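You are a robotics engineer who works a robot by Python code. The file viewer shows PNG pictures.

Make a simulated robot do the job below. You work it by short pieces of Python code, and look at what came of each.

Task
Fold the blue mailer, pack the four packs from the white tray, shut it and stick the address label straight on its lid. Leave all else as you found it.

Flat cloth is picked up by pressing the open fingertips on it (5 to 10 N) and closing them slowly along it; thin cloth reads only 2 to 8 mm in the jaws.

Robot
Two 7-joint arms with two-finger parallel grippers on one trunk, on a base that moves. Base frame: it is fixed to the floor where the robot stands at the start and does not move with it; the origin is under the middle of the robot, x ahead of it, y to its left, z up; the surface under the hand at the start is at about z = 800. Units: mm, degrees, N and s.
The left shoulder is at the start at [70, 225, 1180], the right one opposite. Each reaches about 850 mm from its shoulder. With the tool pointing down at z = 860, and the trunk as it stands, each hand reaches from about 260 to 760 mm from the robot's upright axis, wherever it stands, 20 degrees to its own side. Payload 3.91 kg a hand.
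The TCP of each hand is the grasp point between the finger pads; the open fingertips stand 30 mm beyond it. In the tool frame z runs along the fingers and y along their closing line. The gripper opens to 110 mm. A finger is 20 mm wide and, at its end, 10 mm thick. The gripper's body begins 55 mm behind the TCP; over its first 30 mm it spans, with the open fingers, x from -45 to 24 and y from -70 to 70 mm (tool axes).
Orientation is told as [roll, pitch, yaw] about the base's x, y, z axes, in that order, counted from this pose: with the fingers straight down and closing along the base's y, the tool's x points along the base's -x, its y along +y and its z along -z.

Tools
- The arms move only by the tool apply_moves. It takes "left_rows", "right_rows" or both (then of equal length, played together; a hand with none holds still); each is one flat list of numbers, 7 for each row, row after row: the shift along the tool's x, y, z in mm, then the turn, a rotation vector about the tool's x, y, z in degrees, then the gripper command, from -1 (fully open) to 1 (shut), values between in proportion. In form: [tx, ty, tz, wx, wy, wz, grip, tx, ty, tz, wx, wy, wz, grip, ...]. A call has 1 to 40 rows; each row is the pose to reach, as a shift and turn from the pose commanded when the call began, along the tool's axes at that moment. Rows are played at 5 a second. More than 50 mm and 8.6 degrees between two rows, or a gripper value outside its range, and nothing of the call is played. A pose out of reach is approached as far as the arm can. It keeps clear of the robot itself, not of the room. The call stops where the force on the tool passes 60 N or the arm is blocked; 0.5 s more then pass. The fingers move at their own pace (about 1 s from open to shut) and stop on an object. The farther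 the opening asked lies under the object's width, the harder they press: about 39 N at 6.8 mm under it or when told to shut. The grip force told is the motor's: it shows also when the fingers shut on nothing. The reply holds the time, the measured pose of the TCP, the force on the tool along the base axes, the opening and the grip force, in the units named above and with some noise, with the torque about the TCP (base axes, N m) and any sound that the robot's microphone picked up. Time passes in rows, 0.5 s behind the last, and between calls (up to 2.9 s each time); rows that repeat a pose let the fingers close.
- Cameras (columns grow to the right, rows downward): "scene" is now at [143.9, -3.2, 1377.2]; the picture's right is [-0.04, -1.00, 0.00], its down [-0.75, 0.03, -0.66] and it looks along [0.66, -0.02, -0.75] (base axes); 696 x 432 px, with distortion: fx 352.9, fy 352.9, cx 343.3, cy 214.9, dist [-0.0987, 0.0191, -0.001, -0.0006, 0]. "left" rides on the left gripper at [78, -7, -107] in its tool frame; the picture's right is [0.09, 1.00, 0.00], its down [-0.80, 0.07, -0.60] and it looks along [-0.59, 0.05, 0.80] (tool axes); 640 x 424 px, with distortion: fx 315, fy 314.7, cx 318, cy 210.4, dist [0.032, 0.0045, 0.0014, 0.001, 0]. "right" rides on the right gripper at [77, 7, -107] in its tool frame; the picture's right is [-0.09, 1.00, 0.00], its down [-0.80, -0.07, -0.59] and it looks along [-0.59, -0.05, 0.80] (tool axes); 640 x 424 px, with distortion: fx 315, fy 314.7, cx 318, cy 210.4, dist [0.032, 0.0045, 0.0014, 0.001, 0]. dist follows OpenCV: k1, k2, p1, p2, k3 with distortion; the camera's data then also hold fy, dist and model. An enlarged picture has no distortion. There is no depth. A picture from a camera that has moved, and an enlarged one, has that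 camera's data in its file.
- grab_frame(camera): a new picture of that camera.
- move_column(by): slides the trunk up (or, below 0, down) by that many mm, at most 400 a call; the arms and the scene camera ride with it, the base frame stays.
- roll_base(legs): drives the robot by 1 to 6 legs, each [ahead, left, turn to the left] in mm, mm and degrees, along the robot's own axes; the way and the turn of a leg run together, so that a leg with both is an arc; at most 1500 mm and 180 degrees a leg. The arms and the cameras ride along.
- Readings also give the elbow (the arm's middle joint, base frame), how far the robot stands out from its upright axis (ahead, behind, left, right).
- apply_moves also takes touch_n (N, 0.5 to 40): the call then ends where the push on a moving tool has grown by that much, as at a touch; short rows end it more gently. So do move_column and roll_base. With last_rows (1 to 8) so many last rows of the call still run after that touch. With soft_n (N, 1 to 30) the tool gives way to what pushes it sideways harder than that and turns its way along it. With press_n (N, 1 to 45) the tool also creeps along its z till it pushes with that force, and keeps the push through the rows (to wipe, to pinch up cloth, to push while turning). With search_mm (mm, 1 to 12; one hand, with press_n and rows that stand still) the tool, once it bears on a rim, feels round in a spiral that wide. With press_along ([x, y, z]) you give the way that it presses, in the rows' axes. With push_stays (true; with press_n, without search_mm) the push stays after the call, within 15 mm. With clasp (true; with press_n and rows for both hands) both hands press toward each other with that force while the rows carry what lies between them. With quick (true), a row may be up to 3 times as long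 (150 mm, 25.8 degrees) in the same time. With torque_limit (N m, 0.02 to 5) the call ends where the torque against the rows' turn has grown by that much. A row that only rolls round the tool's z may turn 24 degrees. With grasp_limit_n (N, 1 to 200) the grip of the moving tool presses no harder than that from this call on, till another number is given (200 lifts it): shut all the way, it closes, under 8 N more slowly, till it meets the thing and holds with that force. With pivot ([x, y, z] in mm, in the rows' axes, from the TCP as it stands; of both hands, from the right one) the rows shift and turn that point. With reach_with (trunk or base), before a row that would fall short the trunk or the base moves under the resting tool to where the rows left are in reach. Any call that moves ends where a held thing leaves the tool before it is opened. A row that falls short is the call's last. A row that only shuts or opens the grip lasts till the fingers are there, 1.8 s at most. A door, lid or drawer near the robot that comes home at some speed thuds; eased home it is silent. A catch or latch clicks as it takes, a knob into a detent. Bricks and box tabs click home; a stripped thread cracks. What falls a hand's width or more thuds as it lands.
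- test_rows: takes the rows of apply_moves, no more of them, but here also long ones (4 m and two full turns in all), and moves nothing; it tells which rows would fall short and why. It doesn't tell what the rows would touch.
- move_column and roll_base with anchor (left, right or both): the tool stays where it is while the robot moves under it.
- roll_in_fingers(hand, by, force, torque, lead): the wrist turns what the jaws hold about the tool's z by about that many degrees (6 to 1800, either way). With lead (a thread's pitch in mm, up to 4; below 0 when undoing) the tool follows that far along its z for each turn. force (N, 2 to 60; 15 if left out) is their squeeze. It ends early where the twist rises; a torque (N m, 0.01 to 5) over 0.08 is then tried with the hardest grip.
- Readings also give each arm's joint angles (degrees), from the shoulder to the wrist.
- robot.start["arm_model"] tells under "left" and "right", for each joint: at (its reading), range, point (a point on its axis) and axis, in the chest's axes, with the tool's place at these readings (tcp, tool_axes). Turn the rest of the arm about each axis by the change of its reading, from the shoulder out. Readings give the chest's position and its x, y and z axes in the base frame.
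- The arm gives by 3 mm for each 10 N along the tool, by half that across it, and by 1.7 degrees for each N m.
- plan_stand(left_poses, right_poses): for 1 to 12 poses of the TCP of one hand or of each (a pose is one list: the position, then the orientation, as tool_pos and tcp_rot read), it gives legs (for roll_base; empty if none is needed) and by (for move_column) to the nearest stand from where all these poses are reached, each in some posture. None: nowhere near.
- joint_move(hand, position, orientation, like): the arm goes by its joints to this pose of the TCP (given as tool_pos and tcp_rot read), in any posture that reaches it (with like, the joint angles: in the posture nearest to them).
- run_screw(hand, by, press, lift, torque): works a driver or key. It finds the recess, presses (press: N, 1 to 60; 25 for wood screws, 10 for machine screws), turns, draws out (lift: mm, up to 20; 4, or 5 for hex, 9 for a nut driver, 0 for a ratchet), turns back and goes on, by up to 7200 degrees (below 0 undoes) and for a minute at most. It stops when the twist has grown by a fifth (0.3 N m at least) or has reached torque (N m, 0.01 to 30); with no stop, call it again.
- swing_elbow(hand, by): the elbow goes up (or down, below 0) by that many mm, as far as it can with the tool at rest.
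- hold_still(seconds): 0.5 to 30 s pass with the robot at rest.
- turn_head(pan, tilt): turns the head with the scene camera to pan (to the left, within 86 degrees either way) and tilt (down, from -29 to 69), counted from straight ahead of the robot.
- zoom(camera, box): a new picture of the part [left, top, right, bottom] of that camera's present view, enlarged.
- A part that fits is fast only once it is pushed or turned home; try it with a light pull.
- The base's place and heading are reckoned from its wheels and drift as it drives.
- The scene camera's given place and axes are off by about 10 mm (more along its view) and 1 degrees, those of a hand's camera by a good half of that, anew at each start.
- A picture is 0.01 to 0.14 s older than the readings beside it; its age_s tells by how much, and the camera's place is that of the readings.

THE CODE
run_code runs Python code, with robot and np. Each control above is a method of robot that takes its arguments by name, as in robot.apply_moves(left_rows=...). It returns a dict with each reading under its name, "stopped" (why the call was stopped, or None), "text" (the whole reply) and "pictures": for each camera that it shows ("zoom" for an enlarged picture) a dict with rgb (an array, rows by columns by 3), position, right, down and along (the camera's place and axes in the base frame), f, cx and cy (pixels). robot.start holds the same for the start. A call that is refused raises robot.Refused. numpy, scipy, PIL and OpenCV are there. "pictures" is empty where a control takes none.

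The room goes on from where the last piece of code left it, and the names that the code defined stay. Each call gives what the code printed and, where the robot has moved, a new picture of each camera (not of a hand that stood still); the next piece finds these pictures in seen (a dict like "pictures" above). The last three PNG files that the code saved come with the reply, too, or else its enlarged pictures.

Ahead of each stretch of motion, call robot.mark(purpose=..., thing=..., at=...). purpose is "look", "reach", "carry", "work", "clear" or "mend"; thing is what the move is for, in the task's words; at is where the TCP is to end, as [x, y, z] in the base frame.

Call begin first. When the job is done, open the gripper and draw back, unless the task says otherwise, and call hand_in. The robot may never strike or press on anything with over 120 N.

Request:
begin()

```text
The code runs in /workdir/runs/start0.
time: 0.0
left_tool_pos: [453.1, 210.9, 1081.1]
left_tcp_rot: [0.0, 0.1, -0.1]
left_force: [0.2, -0.3, 0.3]
left_wrist_torque: [0.01, -0.03, 0.0]
left_opening: 110.0
left_grip_force: 0.0
left_joint angles: [138.5, 41.7, -120.9, 107.8, -83.8, 33.9, 148.2]
left_elbow: [236.3, 413.7, 1352.8]
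right_tool_pos: [462.8, -217.2, 1010.8]
right_tcp_rot: [0.0, 0.1, 0.0]
right_force: [0.3, -0.4, -0.9]
right_wrist_torque: [-0.01, 0.02, -0.01]
right_opening: 109.9
right_grip_force: 0.0
right_joint angles: [122.9, 45.9, -113.9, 107.7, -83.8, 21.3, 148.2]
right_elbow: [263.5, -426.7, 1294.2]
trunk travel left (down, up): [-675.0, 265.0]
robot x, y, heading: [0.7, -3.4, 0.0]
stands out: [515.0, 265.0, 489.0, 504.0]
chest position: [4.4, 0.7, 1180.4]
chest axes: [[1.0, 0.0, -0.004], [0.0, 1.0, 0.0001], [0.004, -0.0001, 1.0]]
head pan, tilt: [-2.1, 48.4]
at 0 s; pictures: scene, right, left
```

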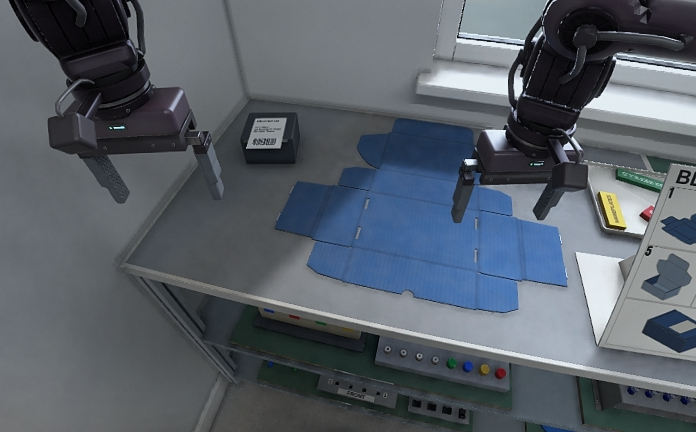

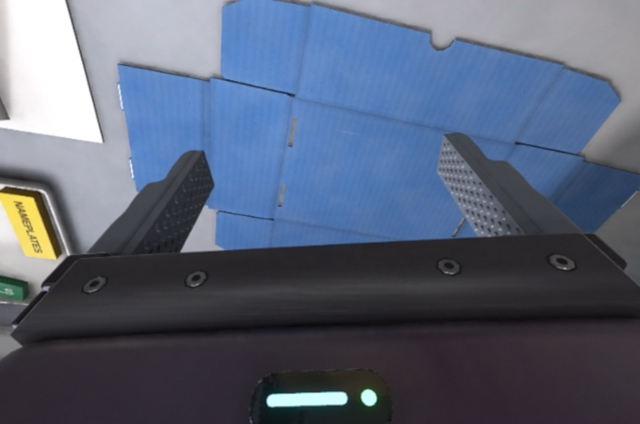

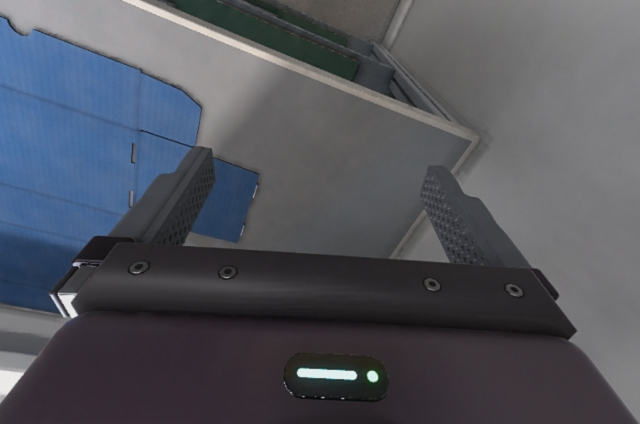

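```python
print([m for m in dir(robot) if not m.startswith('_')])
print(robot.start.keys())
print(robot.start['arm_model'])
s=robot.start['pictures']['scene']
print({k:v for k,v in s.items() if k!='rgb'})
z=robot.zoom(camera='scene',box=[260,100,590,330])
z2=robot.zoom(camera='scene',box=[560,140,696,370])
z3=robot.zoom(camera='scene',box=[220,95,320,175])
print({k:v for k,v in z['pictures']['zoom'].items() if k!='rgb'}, z['pictures']['zoom']['rgb'].shape)
```

```text
['Refused', 'start']
dict_keys(['stopped', 'text', 'time', 'left_tool_pos', 'left_tcp_rot', 'left_force', 'left_wrist_torque', 'left_opening', 'left_grip_force', 'left_joint angles', 'left_elbow', 'right_tool_pos', 'right_tcp_rot', 'right_force', 'right_wrist_torque', 'right_opening', 'right_grip_force', 'right_joint angles', 'right_elbow', 'trunk travel left (down, up)', 'robot x, y, heading', 'stands out', 'chest position', 'chest axes', 'head pan, tilt', 'pictures', 'arm_model'])
{'left': {'at': [138.54, 41.67, -120.94, 107.79, -83.8, 33.88, 148.23], 'range': [[-66.0, 170.0], [-23.0, 147.0], [-147.0, 147.0], [2.0, 144.0], [-84.0, 84.0], [-115.0, 115.0], [-172.0, 172.0]], 'point': [[65.3, 155.1, 0.4], [65.3, 225.1, 0.4], [109.6, 284.9, 51.0], [228.3, 411.7, 170.8], [406.3, 188.7, 157.5], [442.3, 210.8, 95.5], [442.7, 210.8, 40.5]], 'axis': [[0.0, -1.0, 0.0001], [-0.752, 0.0, 0.6591], [-0.4924, -0.6649, -0.5617], [0.4198, 0.384, -0.8224], [-0.7017, -0.4374, -0.5624], [-0.527, 0.8499, -0.0034], [-0.0069, -0.0003, 1.0]], 'slides': [False, False, False, False, False, False, False], 'tcp': [443.6, 210.8, -94.5], 'tool_axes': [[-1.0, -0.0006, -0.0069], [-0.0006, 1.0, 0.0003], [0.0069, 0.0003, -1.0]]}, 'right': {'at': [122.9, 45.88, -113.94, 107.66, -83.78, 21.28, 148.22], 'range': [[-66.0, 170.0], [-23.0, 147.0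], [-147.0, 147.0], [2.0, 144.0], [-84.0, 84.0], [-115.0, 115.0], [-172.0, 172.0]], 'point': [[65.3, -154.9, 0.5], [65.3, -224.9, 0.5], [117.8, -289.5, 34.7], [255.6, -427.5, 115.0], [430.4, -202.5, 94.6], [454.0, -216.9, 24.8], [454.4, -216.9, -30.2]], 'axis': [[0.0, -1.0, 0.0001], [0.5465, -0.0001, -0.8374], [0.583, -0.7179, 0.3805], [-0.2556, 0.2826, 0.9246], [0.7895, -0.491, 0.3683], [0.527, 0.8498, 0.0031], [0.0066, -0.0005, -1.0]], 'slides': [False, False, False, False, False, False, False], 'tcp': [455.3, -217.0, -165.2], 'tool_axes': [[-1.0, 0.0005, -0.0066], [0.0005, 1.0, -0.0004], [0.0066, -0.0005, -1.0]]}}
{'position': array([ 143.9,   -3.2, 1377.2]), 'right': array([-3.590e-02, -9.994e-01,  1.000e-04]), 'down': array([-0.7502,  0.0269, -0.6606]), 'along': array([ 0.6602, -0.0237, -0.7507]), 'f': 352.9, 'cx': 343.3, 'cy': 214.9, 'fy': 352.9, 'dist': array([-0.0987,  0.0191, -0.001 , -0.0006,  0.    ]), 'model': 'radial', 'age_s': 0.04}
{'position': array([ 143.9,   -3.2, 1377.2]), 'right': array([-3.590e-02, -9.994e-01,  1.000e-04]), 'down': array([-0.7502,  0.0269, -0.6606]), 'along': array([ 0.6602, -0.0237, -0.7507]), 'f': 627.4, 'cx': 189.9, 'cy': 216.2, 'age_s': 0.04} (434, 696, 3)
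at 0 s; pictures: 002_zoom.png, 003_zoom.png, 004_zoom.png
```

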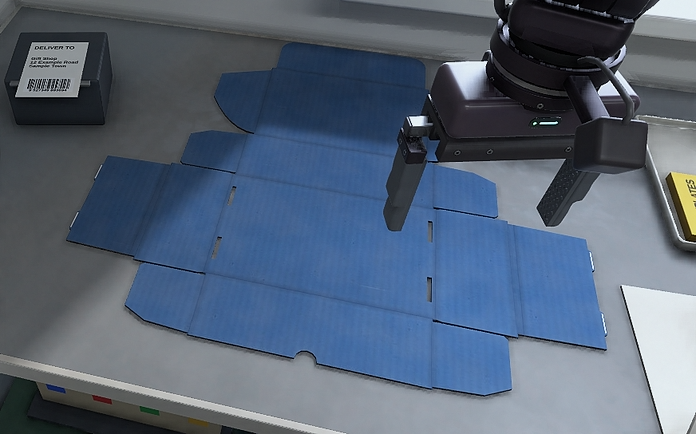

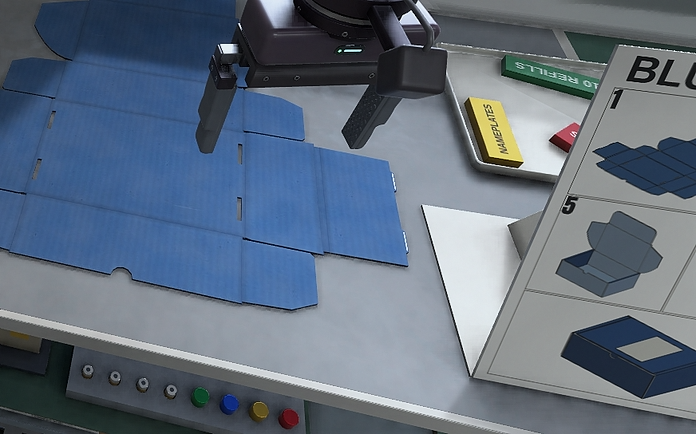

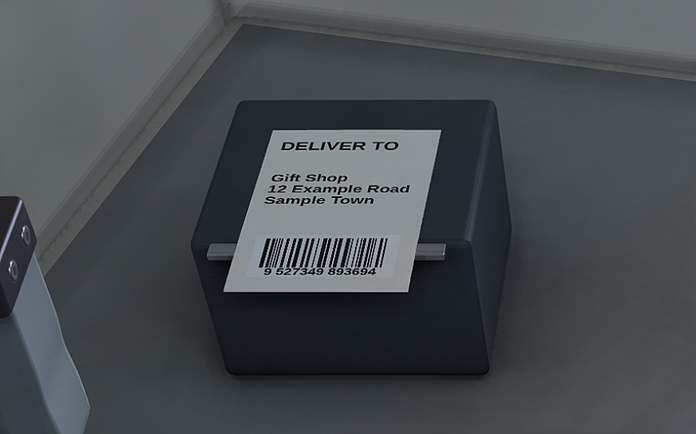

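```python
from PIL import Image
S0=robot.start['pictures']
robot.mark(purpose="look",thing="instruction board and white tray",at=[462.8,-217.2,1010.8])
r=robot.turn_head(pan=-45,tilt=38)
print(r['text'])
```

```text
time: 1.5
left_tool_pos: [453.2, 210.5, 1080.9]
left_tcp_rot: [0.0, 0.1, -0.1]
left_force: [0.1, 0.1, 0.4]
left_wrist_torque: [-0.02, 0.0, -0.04]
left_opening: 110.0
left_grip_force: 0.1
left_joint angles: [138.5, 41.6, -120.9, 107.7, -83.8, 33.9, 148.2]
left_elbow: [233.2, 412.7, 1350.7]
right_tool_pos: [463.1, -217.3, 1011.1]
right_tcp_rot: [0.0, 0.1, 0.0]
right_force: [0.4, 0.5, -0.9]
right_wrist_torque: [-0.02, -0.02, 0.03]
right_opening: 109.9
right_grip_force: 0.0
right_joint angles: [122.9, 45.8, -113.9, 107.5, -83.8, 21.4, 148.1]
right_elbow: [261.7, -430.1, 1292.1]
trunk travel left (down, up): [-675.0, 265.0]
robot x, y, heading: [0.7, -3.4, 0.0]
stands out: [515.0, 265.0, 488.0, 503.0]
chest position: [4.4, 0.7, 1180.4]
chest axes: [[1.0, 0.0, -0.004], [0.0, 1.0, 0.0001], [0.004, -0.0001, 1.0]]
head pan, tilt: [-44.9, 38.0]
at 2 s; pictures: scene
```

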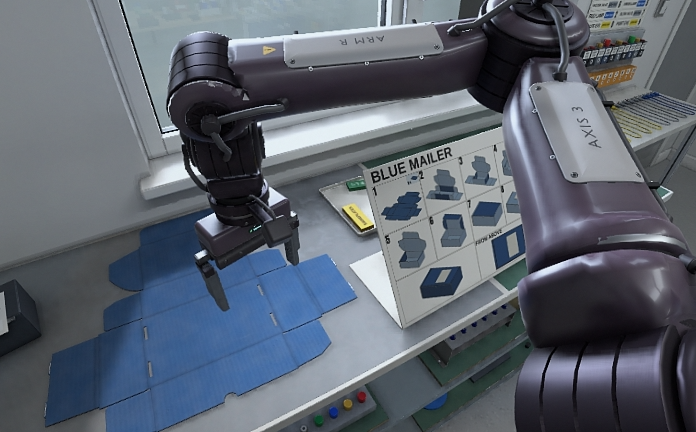

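```python
S1=dict(seen)
z=robot.zoom(camera='scene',box=[360,130,540,250])
z=robot.zoom(camera='scene',box=[370,200,540,320])
z=robot.zoom(camera='scene',box=[300,150,420,250])
```

```text
at 2 s; pictures: 007_zoom.png, 008_zoom.png, 009_zoom.png
```

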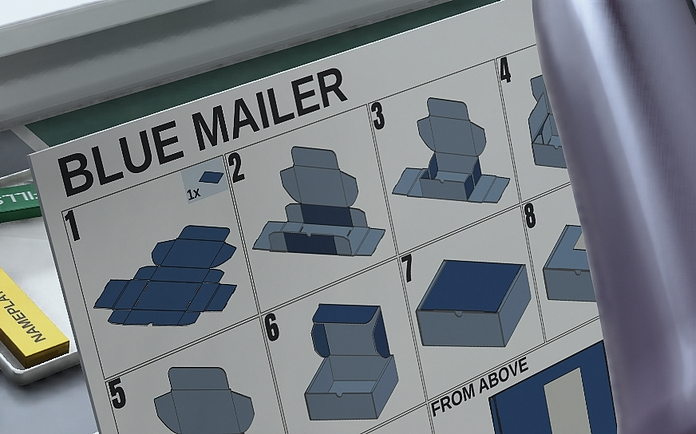

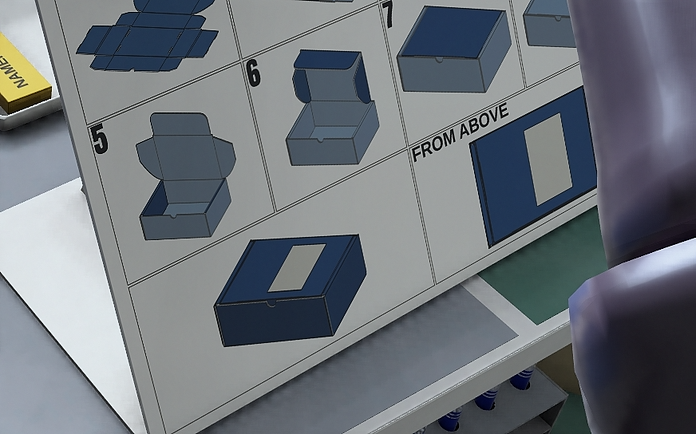

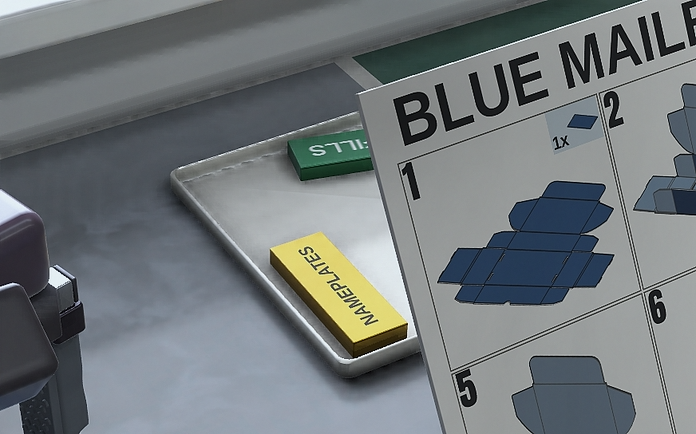

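```python
ims=[]
for b in [[415,160,470,205],[455,148,510,193],[385,225,440,275],[428,205,483,255],[462,190,517,240],[485,135,540,185]]:
    z=robot.zoom(camera='scene',box=b); ims.append(z['pictures']['zoom']['rgb'])
def grid(ims,n,name):
    h=max(i.shape[0] for i in ims);w=max(i.shape[1] for i in ims)
    rows=(len(ims)+n-1)//n
    G=np.zeros((rows*h,n*w,3),np.uint8)
    for k,i in enumerate(ims):
        G[(k//n)*h:(k//n)*h+i.shape[0],(k%n)*w:(k%n)*w+i.shape[1]]=i
    Image.fromarray(G).save(name)
grid(ims[:2],2,'a.png');grid(ims[2:4],2,'b.png');grid(ims[4:],2,'c.png')
```

```text
at 2 s; pictures: a.png, b.png, c.png
```

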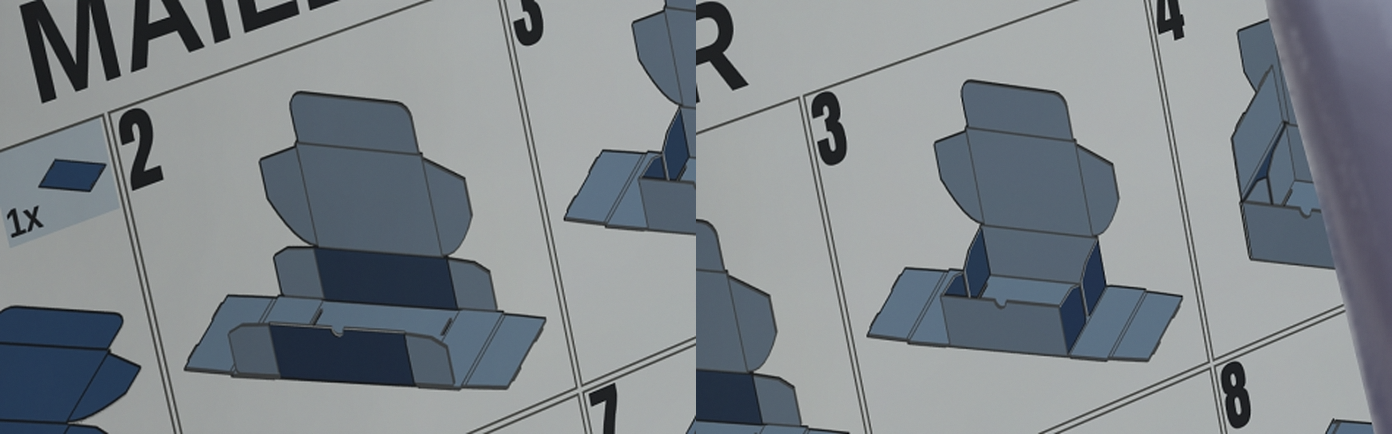

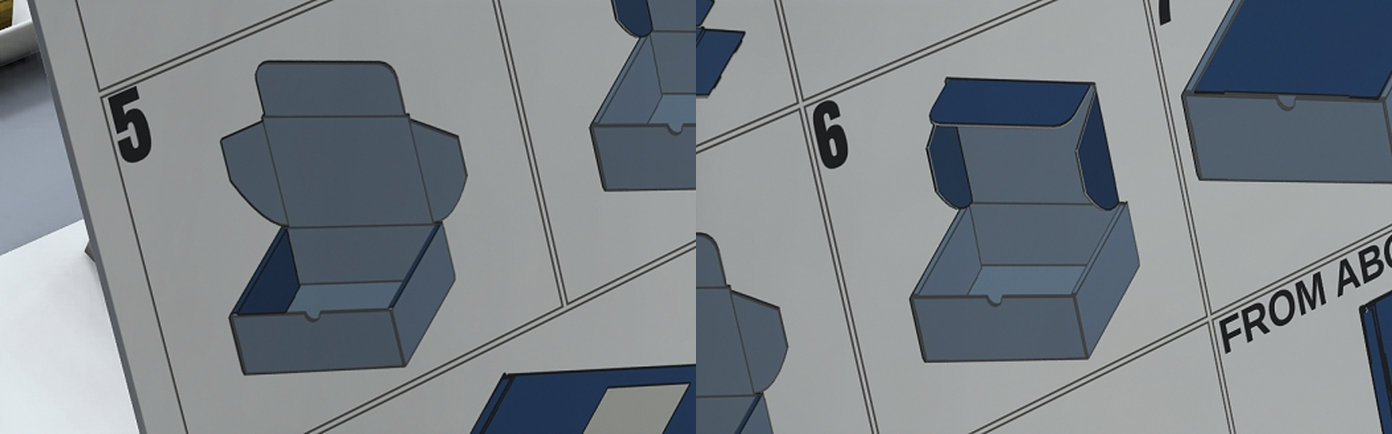

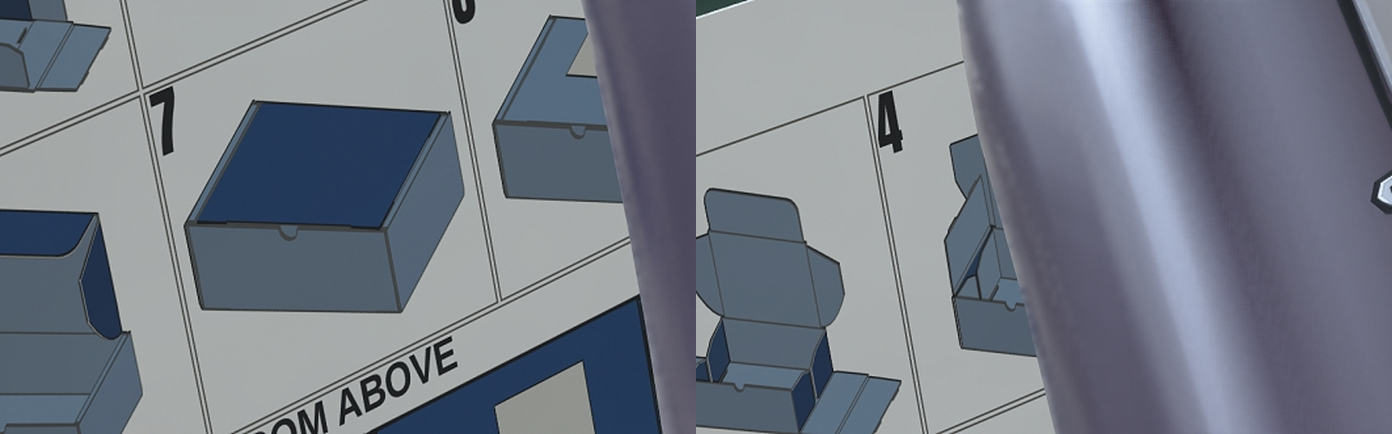

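```python
import cv2
from scipy.spatial.transform import Rotation as Rot
def cam(p):
    R=np.array([p['right'],p['down'],p['along']],float)
    K=np.array([[p['f'],0,p['cx']],[0,p.get('fy',p['f']),p['cy']],[0,0,1.]])
    d=np.array(p.get('dist',np.zeros(5)),float)
    return R,np.array(p['position'],float),K,d
def proj(p,X):
    R,c,K,d=cam(p); X=np.atleast_2d(np.array(X,float))
    Y=(X-c)@R.T
    uv,_=cv2.projectPoints(Y.reshape(-1,1,3),np.zeros(3),np.zeros(3),K,d)
    uv=uv.reshape(-1,2); uv[Y[:,2]<=1]=-1e4
    return uv
def ray(p,uv):
    R,c,K,d=cam(p); uv=np.array(uv,float).reshape(-1,1,2)
    n=cv2.undistortPointsIter(uv,K,d,None,None,(cv2.TERM_CRITERIA_COUNT,40,0)).reshape(-1,2)
    D=np.c_[n,np.ones(len(n))]@R
    return c,D/np.linalg.norm(D,axis=1,keepdims=True)
def onz(p,uv,z):
    c,D=ray(p,uv); t=(z-c[2])/D[:,2]; return c+D*t[:,None]
def tri(obs):
    A=np.zeros((3,3));b=np.zeros(3);L=[]
    for p,uv in obs:
        c,D=ray(p,uv);D=D[0];M=np.eye(3)-np.outer(D,D);A+=M;b+=M@c;L.append((M,c))
    X=np.linalg.solve(A,b)
    return X,[float(np.linalg.norm(M@(X-c))) for M,c in L]
def ortho(p,z,x0,x1,y0,y1,s=1.5):
    xs=np.arange(x1,x0,-1/s);ys=np.arange(y1,y0,-1/s)
    X,Y=np.meshgrid(xs,ys,indexing='ij')
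    uv=proj(p,np.c_[X.ravel(),Y.ravel(),np.full(X.size,z)]).astype(np.float32)
    return cv2.remap(p['rgb'],uv[:,0].reshape(X.shape),uv[:,1].reshape(X.shape),cv2.INTER_CUBIC)
np.set_printoptions(precision=1,suppress=True,linewidth=150)
a=ortho(S0['scene'],803,280,900,-480,220)
b=ortho(S0['right'],803,280,900,-480,220)
c=ortho(S1['scene'],803,280,900,-480,220)
Image.fromarray(a).save('a.png');Image.fromarray(b).save('b.png');Image.fromarray(c).save('c.png')
```

```text
at 2 s; pictures: a.png, b.png, c.png
```

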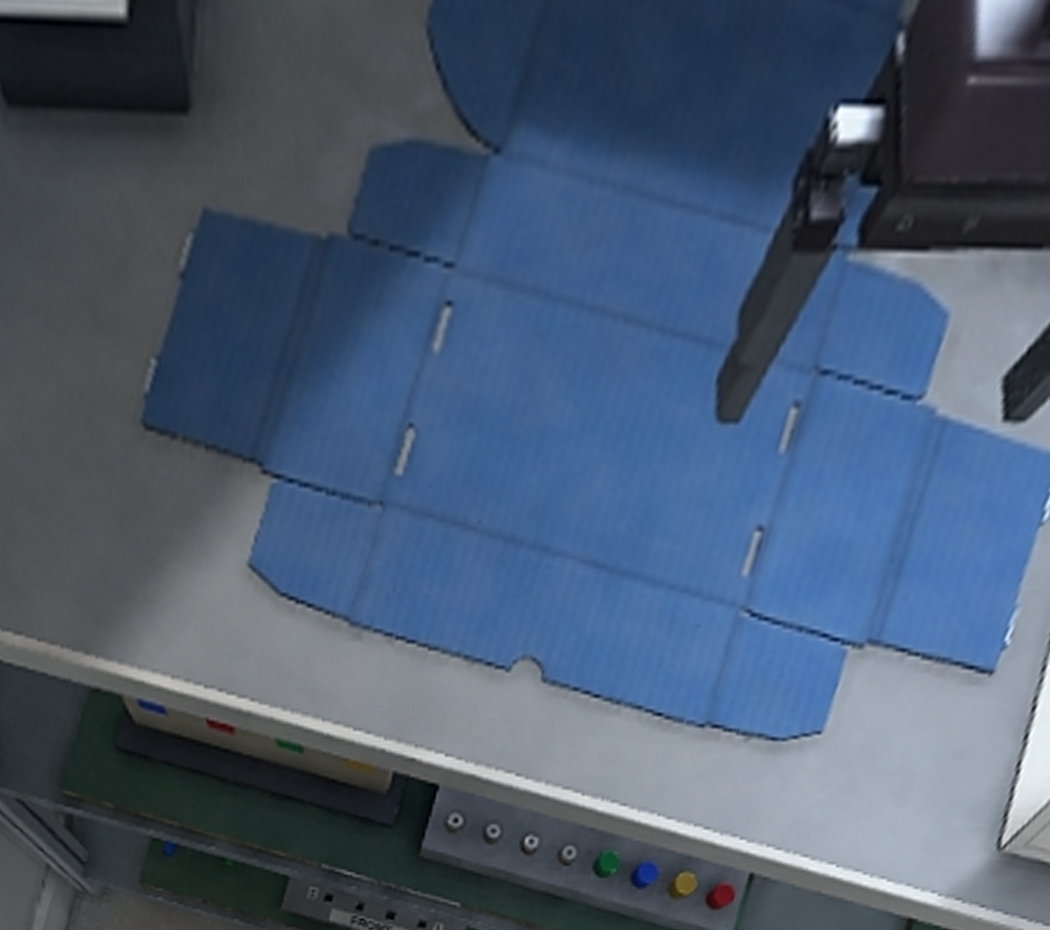

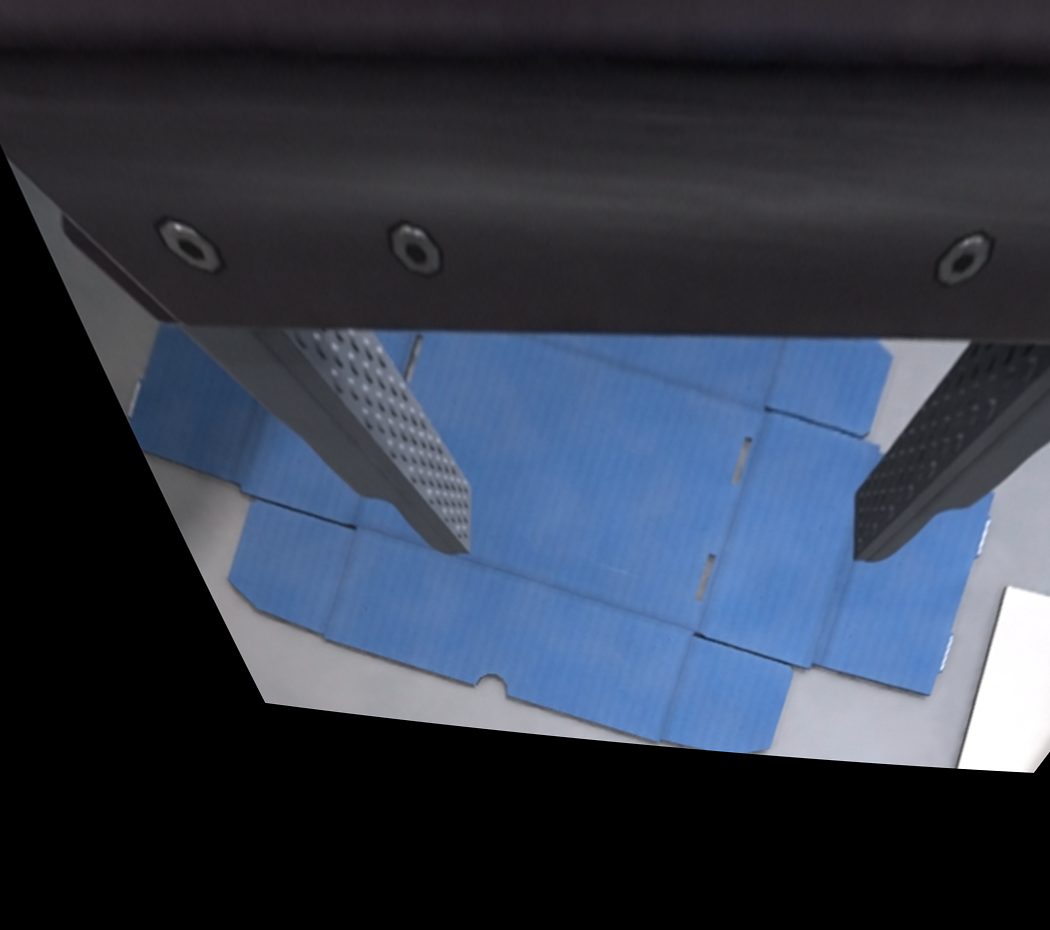

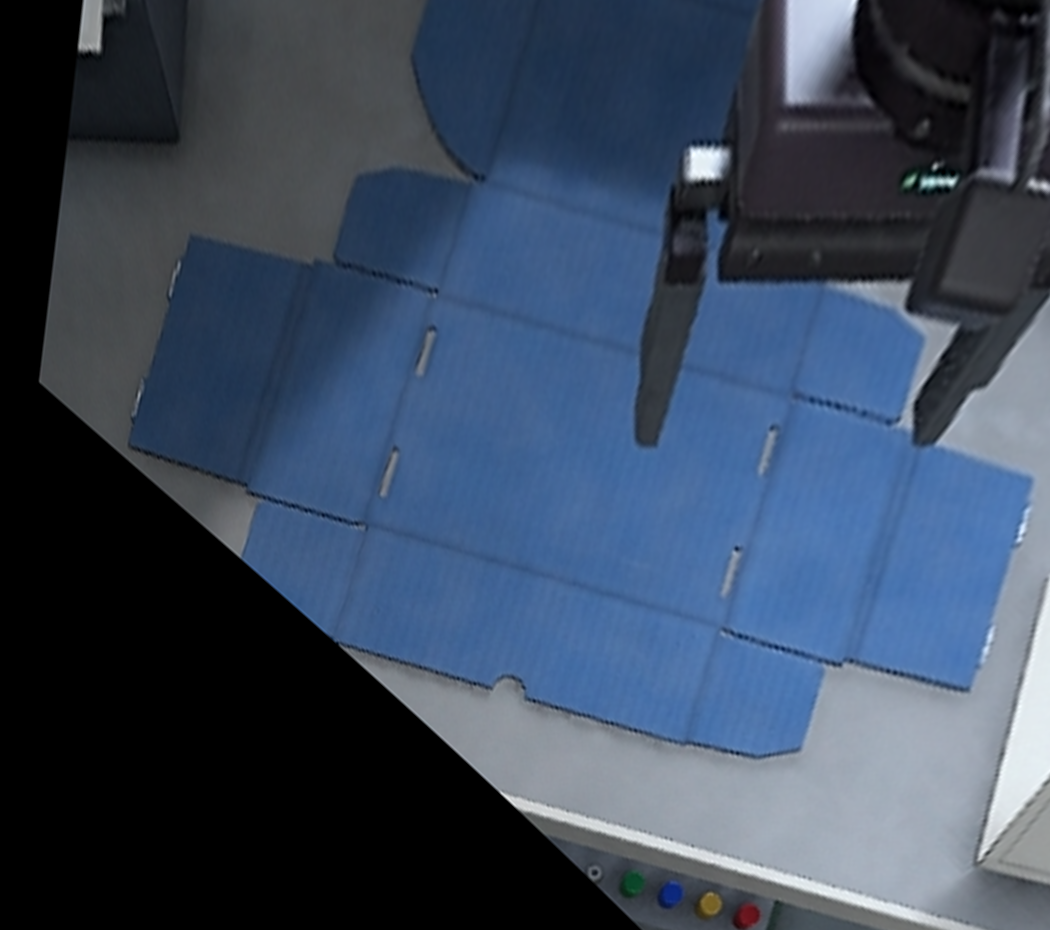

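```python
d=ortho(S0['left'],803,280,900,-300,400)
Image.fromarray(d).save('a.png')
def Rtool(rpy):
    return Rot.from_euler('xyz',rpy,degrees=True).as_matrix()@np.diag([-1,1,-1.])
st=robot.start
def tips(pos,rpy,op):
    R=Rtool(rpy);P=[]
    for sy in(-1,1):
        for x in(-10,10):
            for dy in(0,10):
                P.append(np.array(pos)+R@np.array([x,sy*(op/2+dy),30]))
    return np.array(P)
def big(p,box,k,pts=None):
    l,t,r,b=box
    im=cv2.resize(p['rgb'][t:b,l:r],None,fx=k,fy=k,interpolation=cv2.INTER_CUBIC).copy()
    if pts is not None:
        for u,v in proj(p,pts):
            cv2.circle(im,(int(round((u-l+.5)*k-.5)),int(round((v-t+.5)*k-.5))),2,(255,0,0),-1)
    return im
P=np.r_[tips(st['left_tool_pos'],st['left_tcp_rot'],110),tips(st['right_tool_pos'],st['right_tcp_rot'],110)]
grid([big(S0['scene'],[90,150,240,230],5,P),big(S0['scene'],[430,170,580,250],5,P)],2,'b.png')
grid([big(S0['left'],[150,110,500,230],3,P),big(S0['right'],[150,110,500,230],3,P)],1,'c.png')
```

```text
at 2 s; pictures: a.png, b.png, c.png
```

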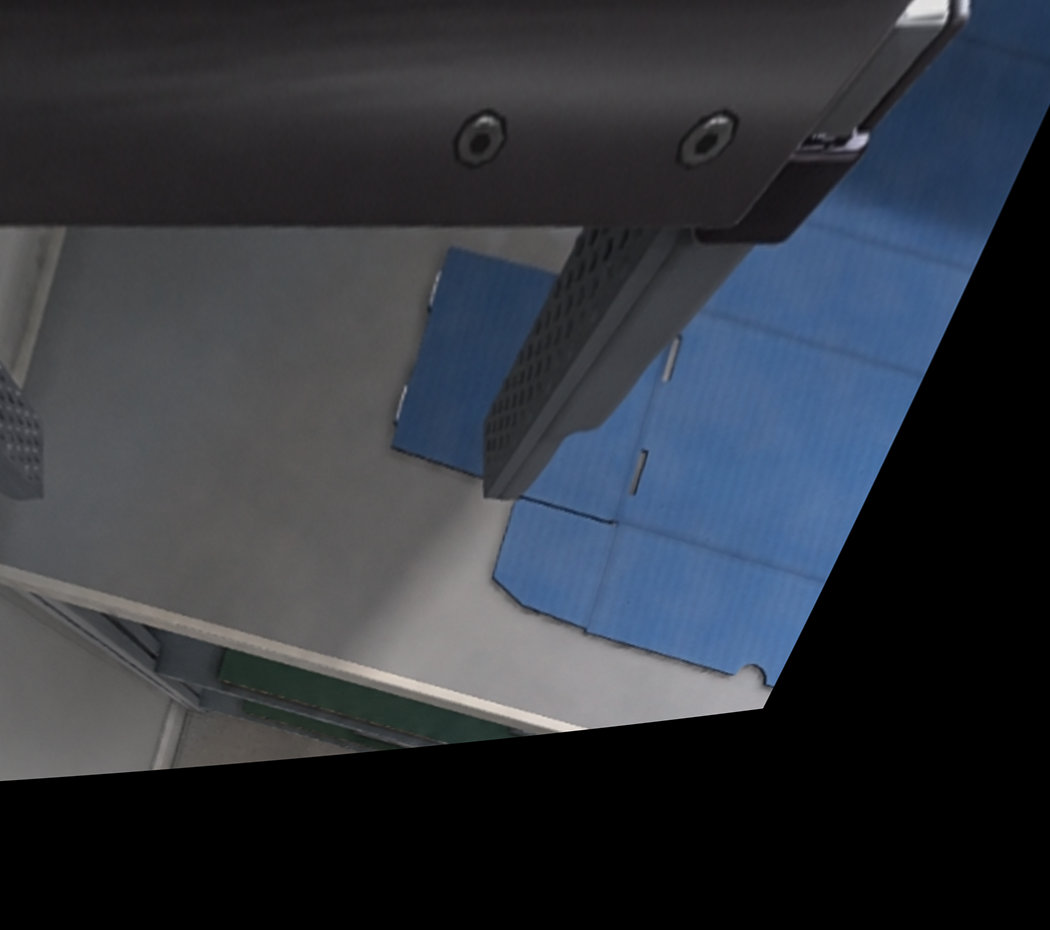

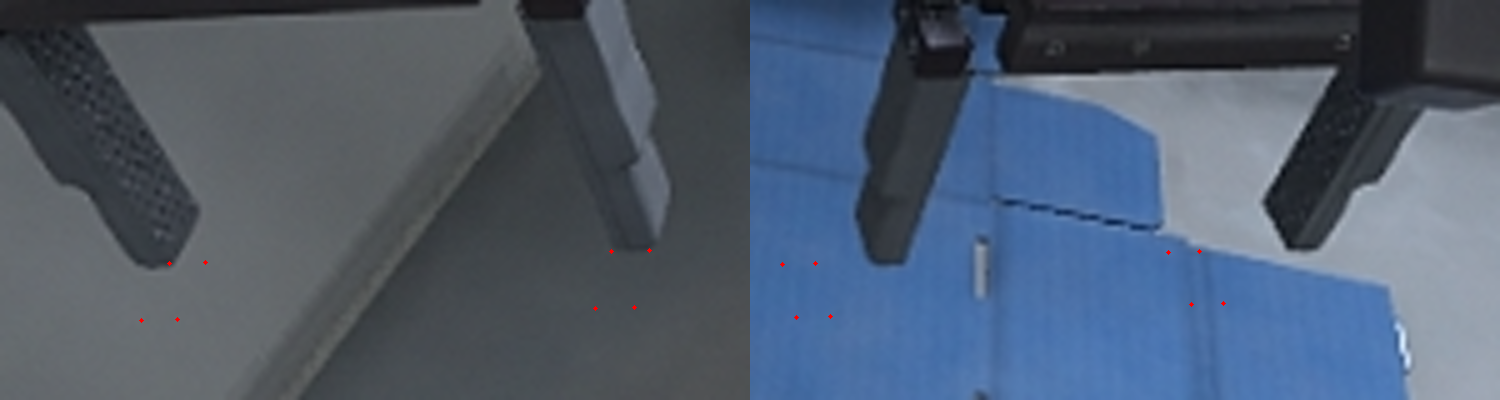

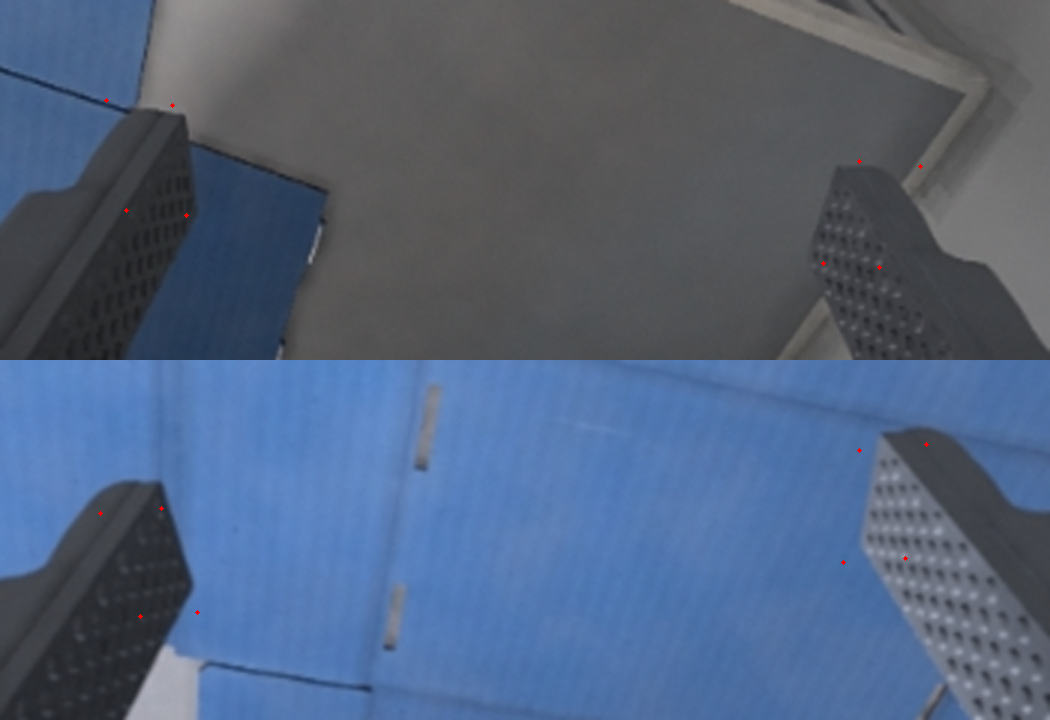

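```python
from scipy.optimize import least_squares
def o2p(p,uv,x1,y1,z=803,s=1.5): return proj(p,[x1-uv[1]/s,y1-uv[0]/s,z])[0]
raw={'s0':(S0['scene'],220,dict(A=(204,209),B=(144,426),C=(249,565),D=(382,505),E=(454,266),N=(527,656),H=(747,611),I=(818,370),J=(994,672),LF=(443,327),LN=(404,450),RF=(790,427),RN=(752,551),K=(947,313),L=(824,731))),
'r':(S0['right'],220,dict(C=(229,580),D=(356,527),N=(491,674),H=(695,634),I=(766,408),J=(930,694),RF=(742,460),RN=(705,577),K=(892,356),L=(770,748))),
's1':(S1['scene'],220,dict(A=(191,235),B=(129,446),D=(365,526),E=(438,293),N=(509,675),H=(723,631),I=(795,395),J=(970,690),LF=(426,351),LN=(389,473),RF=(768,450),RN=(731,572),K=(923,338),L=(801,749))),
'l':(S0['left'],400,dict(A=(449,246),B=(391,448),C=(493,579),D=(614,522),N=(751,664),LF=(672,358),LN=(639,472)))}
cn={'s0':'scene','s1':'scene','r':'right','l':'left'}
OBS=[(cn[k],p,n,o2p(p,uv,900,y1)) for k,(p,y1,d) in raw.items() for n,uv in d.items()]
def tp(h,v,st=robot.start): return np.array(st[h+'_tool_pos'])+Rtool(st[h+'_tcp_rot'])@np.array(v,float)
def bp(uv,l,t,k): return np.array([l+(uv[0]+.5)/k-.5,t+(uv[1]+.5)/k-.5])
FIX=[('left',S0['left'],tp('left',[10,-55,30]),bp((184,115),150,110,3)),('left',S0['left'],tp('left',[-10,-55,30]),bp((196,213),150,110,3)),
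('left',S0['left'],tp('left',[10,55,30]),bp((838,167),150,110,3)),('left',S0['left'],tp('left',[-10,55,30]),bp((811,255),150,110,3)),
('right',S0['right'],tp('right',[10,-55,30]),bp((161,122),150,110,3)),('right',S0['right'],tp('right',[-10,-55,30]),bp((193,225),150,110,3)),
('right',S0['right'],tp('right',[10,55,30]),bp((881,73),150,110,3)),('right',S0['right'],tp('right',[-10,55,30]),bp((862,181),150,110,3)),
('scene',S0['scene'],tp('left',[-10,55,30]),bp((199,210),90,150,5)),('scene',S0['scene'],tp('left',[10,55,30]),bp((174,264),90,150,5)),
('scene',S0['scene'],tp('left',[10,-55,30]),bp((619,250),90,150,5)),
('scene',S0['scene'],tp('right',[10,55,30]),bp((905-750,263),430,170,5)),('scene',S0['scene'],tp('right',[-10,-55,30]),bp((1264-750,203),430,170,5)),('scene',S0['scene'],tp('right',[10,-55,30]),bp((1288-750,249),430,170,5))]
def corr(p,e):
    R=np.array([p['right'],p['down'],p['along']],float)
    U,_,Vt=np.linalg.svd(R);R=U@Vt
    q=dict(p);q['position']=np.array(p['position'])+R.T@e[:3]
    R2=Rot.from_rotvec(np.radians(e[3:])).as_matrix()@R
    q['right'],q['down'],q['along']=R2
    return q
names=sorted({o[2] for o in OBS})
X0=np.array([onz(S0['scene'],[o[3] for o in OBS if o[2]==n][0],803)[0][:2] for n in names])
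def res(v):
    E={'scene':v[:6],'left':v[6:12],'right':v[12:18]};z=v[18];X=v[19:].reshape(-1,2);r=[]
    for c,p,n,uv in OBS: r+=list((proj(corr(p,E[c]),[*X[names.index(n)],z])[0]-uv)/0.6)
    for c,p,Xw,uv in FIX: r+=list((proj(corr(p,E[c]),Xw)[0]-uv)/1.0)
    r+=list(v[:6]/[8,8,14,1,1,1])+list(v[6:12]/[4,4,6,.6,.6,.6])+list(v[12:18]/[4,4,6,.6,.6,.6])
    return np.array(r)
sol=least_squares(res,np.r_[np.zeros(18),803,X0.ravel()])
v=sol.x;print(v[:6],v[6:12],v[12:18],v[18],np.sqrt(np.mean(sol.fun**2)))
print(np.sqrt(np.diag(np.linalg.inv(sol.jac.T@sol.jac)))[:23])
for n,x in zip(names,v[19:].reshape(-1,2)):print(n,x)
print(sol.fun[-46:])
E={'scene':v[:6],'left':v[6:12],'right':v[12:18]}
```

```text
[-6.8 10.1 24.2  0.5  0.9 -0. ] [ 0.7  1.8 -7.  -0.4  0.1 -0.1] [-2.4  3.8  4.2 -0.3 -0.4  1. ] 798.0544150257791 0.7121757001008968
[1.5 1.5 0.7 0.2 0.1 0.1 0.6 0.6 0.7 0.2 0.2 0.1 0.6 0.7 0.6 0.2 0.2 0.1 1.4 2.3 1.1 1.6 0.9]
A [738.4  98.3]
B [601.4 137.2]
C [512.4  67.4]
D [550.5 -16.3]
E [701.  -61.6]
H [ 482.6 -247. ]
I [ 635.1 -291.5]
J [ 445.2 -405.8]
K [ 671.6 -374.5]
L [ 406.8 -298.4]
LF [662.6 -54.7]
LN [584.6 -31.7]
N [ 453.3 -109.6]
RF [ 599.8 -275.5]
RN [ 521.  -252.2]
[ 0.2 -1.3  0.4  0.9  0.7 -1.2 -1.2  2.   0.4 -1.5  1.2  0.6  0.1 -1.  -0.4  2.   1.5 -1.3  0.6 -0.5 -1.3 -0.3  0.5  0.7 -0.6 -0.4 -0.2  1.1 -0.8
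  1.3  1.7  0.5  0.9 -0.   0.2  0.4 -1.2 -0.7  0.1 -0.2 -0.6  1.   0.7 -0.5 -0.7  1.6]
at 2 s; pictures: none, as the robot has not moved
```

```python
PT=dict(zip(names,v[19:].reshape(-1,2)))
C0=np.mean([PT[k] for k in 'DEHI'],0)
dv=(PT['D']-PT['H'])+(PT['E']-PT['I'])+(PT['B']-PT['J'])
TH=np.degrees(np.arctan2(dv[1],dv[0]))-90
print(C0,TH)
def Zm(c,box):
    p=robot.zoom(camera=c,box=[int(b) for b in box])['pictures']['zoom']; return corr(p,E[c])
def G(c):
    p=robot.grab_frame(camera=c)['pictures'][c]; return corr(p,E[c])
class BF: pass
B=BF();B.c=np.array([C0[0],C0[1],795.]);B.th=TH
def RB(): return Rot.from_euler('z',B.th,degrees=True).as_matrix()
def W(P): return np.array(P,float)@RB().T+B.c
def Bx(P): return (np.array(P,float)-B.c)@RB()
def orthoB(p,z,x0,x1,y0,y1,s=2,gridmm=20,lab=True):
    xs=x1-np.arange(int((x1-x0)*s))/s;ys=y1-np.arange(int((y1-y0)*s))/s
    X,Y=np.meshgrid(xs,ys,indexing='ij')
    uv=proj(p,W(np.c_[X.ravel(),Y.ravel(),np.full(X.size,z)])).astype(np.float32)
    im=cv2.remap(p['rgb'],uv[:,0].reshape(X.shape),uv[:,1].reshape(X.shape),cv2.INTER_CUBIC)
    if gridmm:
        for x in np.arange(np.ceil(x0/gridmm)*gridmm,x1,gridmm):
            r=int(round((x1-x)*s))
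            cv2.putText(im,str(int(x)),(0,r+4),0,.4,(255,255,0),1)
            for y in np.arange(np.ceil(y0/gridmm)*gridmm,y1,gridmm):
                cv2.circle(im,(int(round((y1-y)*s)),r),1,(255,0,0),-1)
        for y in np.arange(np.ceil(y0/gridmm)*gridmm,y1,gridmm):
            cv2.putText(im,str(int(y)),(int((y1-y)*s)-12,10),0,.35,(255,255,0),1)
    return im
def sv(im,n): Image.fromarray(im).save(n)
p1=Zm('scene',[30,280,260,432]);p2=Zm('scene',[170,240,380,432]);p3=Zm('scene',[80,190,300,340])
sv(orthoB(p1,3,-180,180,-20,310,3),'a.png');sv(orthoB(p2,3,-180,180,-310,20,3),'b.png');sv(orthoB(p3,3,60,420,-220,220,2.5),'c.png')
```

```text
[ 592.3 -154.1] -16.1144022752471
at 2 s; pictures: a.png, b.png, c.png
```

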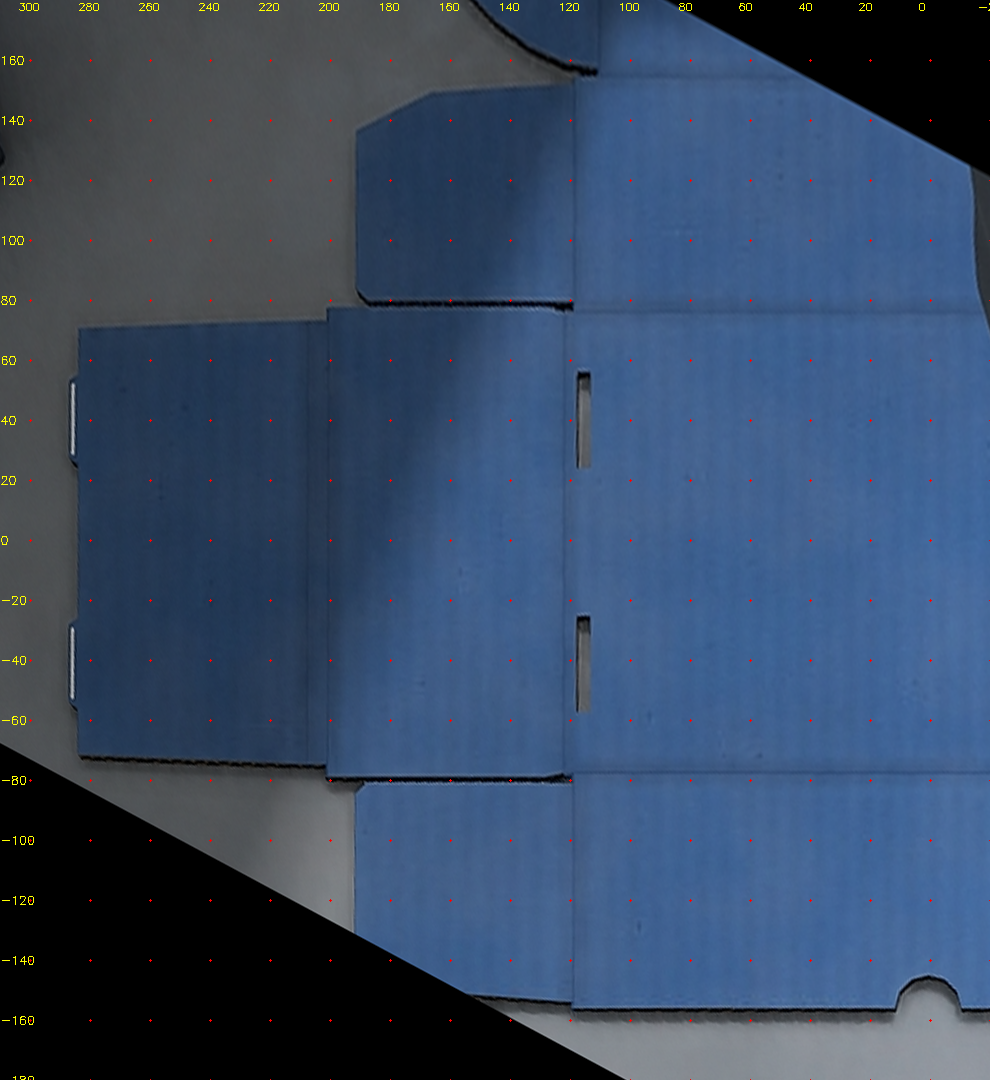

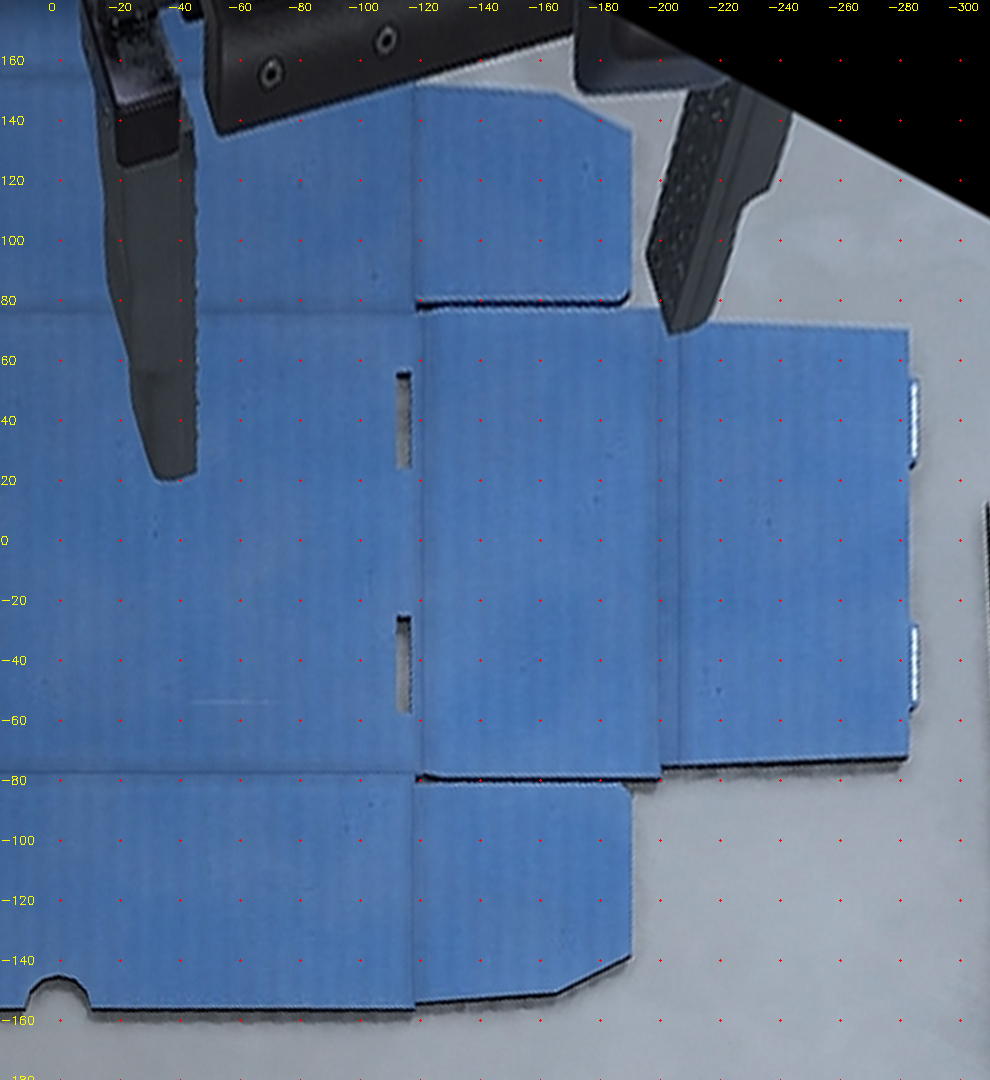

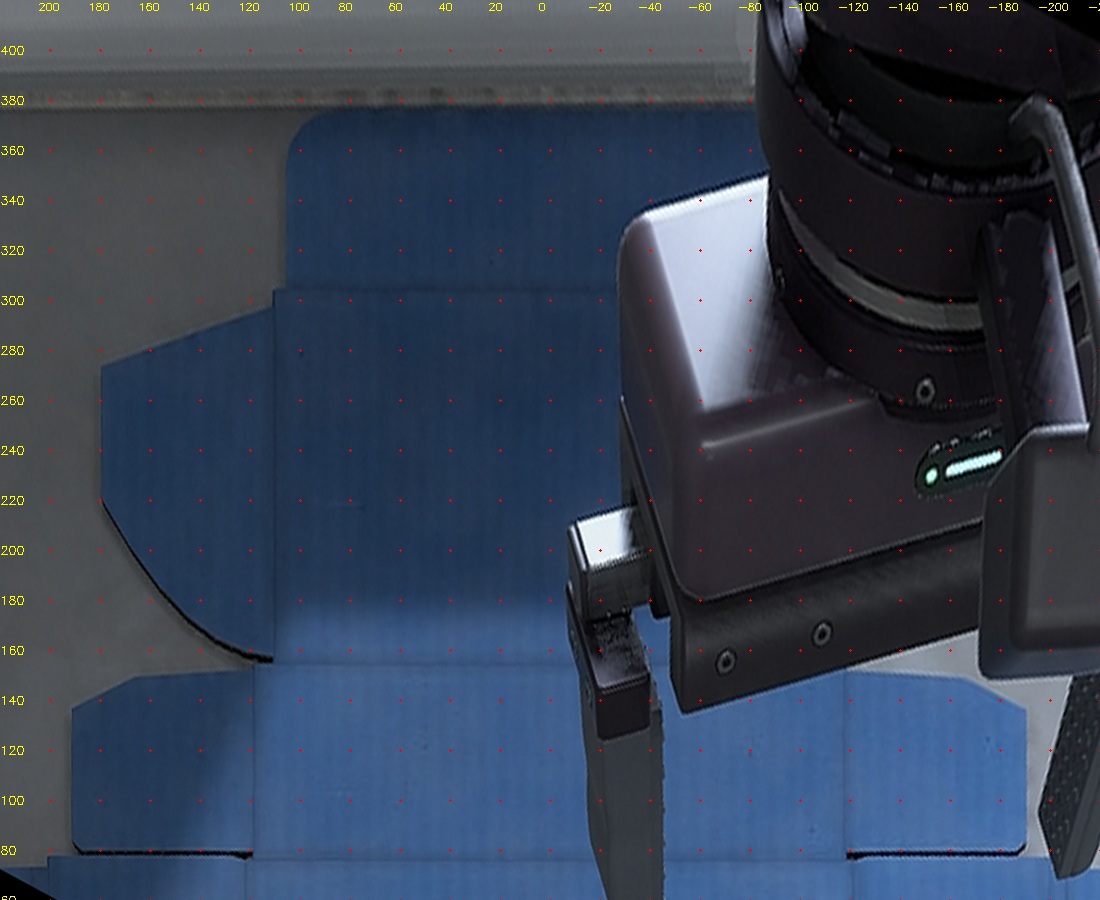

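```python
g=G('scene')
def zat(c,g,P,w=60):
    u,v=proj(g,P)[0]; h=w*0.62
    return Zm(c,[u-w/2,v-h/2,u+w/2,v+h/2])
q=[zat('scene',g,W([-155,0,3]),80),zat('scene',g,W([-150,-160,3]),80),zat('scene',g,W([-50,-270,3]),70),zat('scene',g,W([-60,260,3]),80)]
grid([i['rgb'] for i in q],2,'a.png')
gr=G('right')
q2=[zat('right',gr,W([-50,-280,3]),100),zat('right',gr,W([-150,0,3]),100),Zm('right',[110,140,230,230]),Zm('right',[420,120,540,200])]
grid([i['rgb'] for i in q2],2,'b.png')
gl=G('left')
q3=[zat('left',gl,W([-50,280,3]),100),zat('left',gl,W([-150,150,3]),100),zat('scene',g,W([140,160,3]),70),zat('scene',g,W([350,90,3]),70)]
grid([i['rgb'] for i in q3],2,'c.png')
```

```text
Traceback (most recent call last):
  File "code9", line 5, in <module>
    q=[zat('scene',g,W([-155,0,3]),80),zat('scene',g,W([-150,-160,3]),80),zat('scene',g,W([-50,-270,3]),70),zat('scene',g,W([-60,260,3]),80)]
                                                                                                            ~~~^^^^^^^^^^^^^^^^^^^^^^^^^^^^^
  File "code9", line 4, in zat
    return Zm(c,[u-w/2,v-h/2,u+w/2,v+h/2])
  File "code8", line 7, in Zm
    p=robot.zoom(camera=c,box=[int(b) for b in box])['pictures']['zoom']; return corr(p,E[c])
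      ~~~~~~~~~~^^^^^^^^^^^^^^^^^^^^^^^^^^^^^^^^^^^^
Refused: 438 is not a number from 0 to 432
at 2 s; pictures: 020_zoom.png, 021_zoom.png, 022_zoom.png
```

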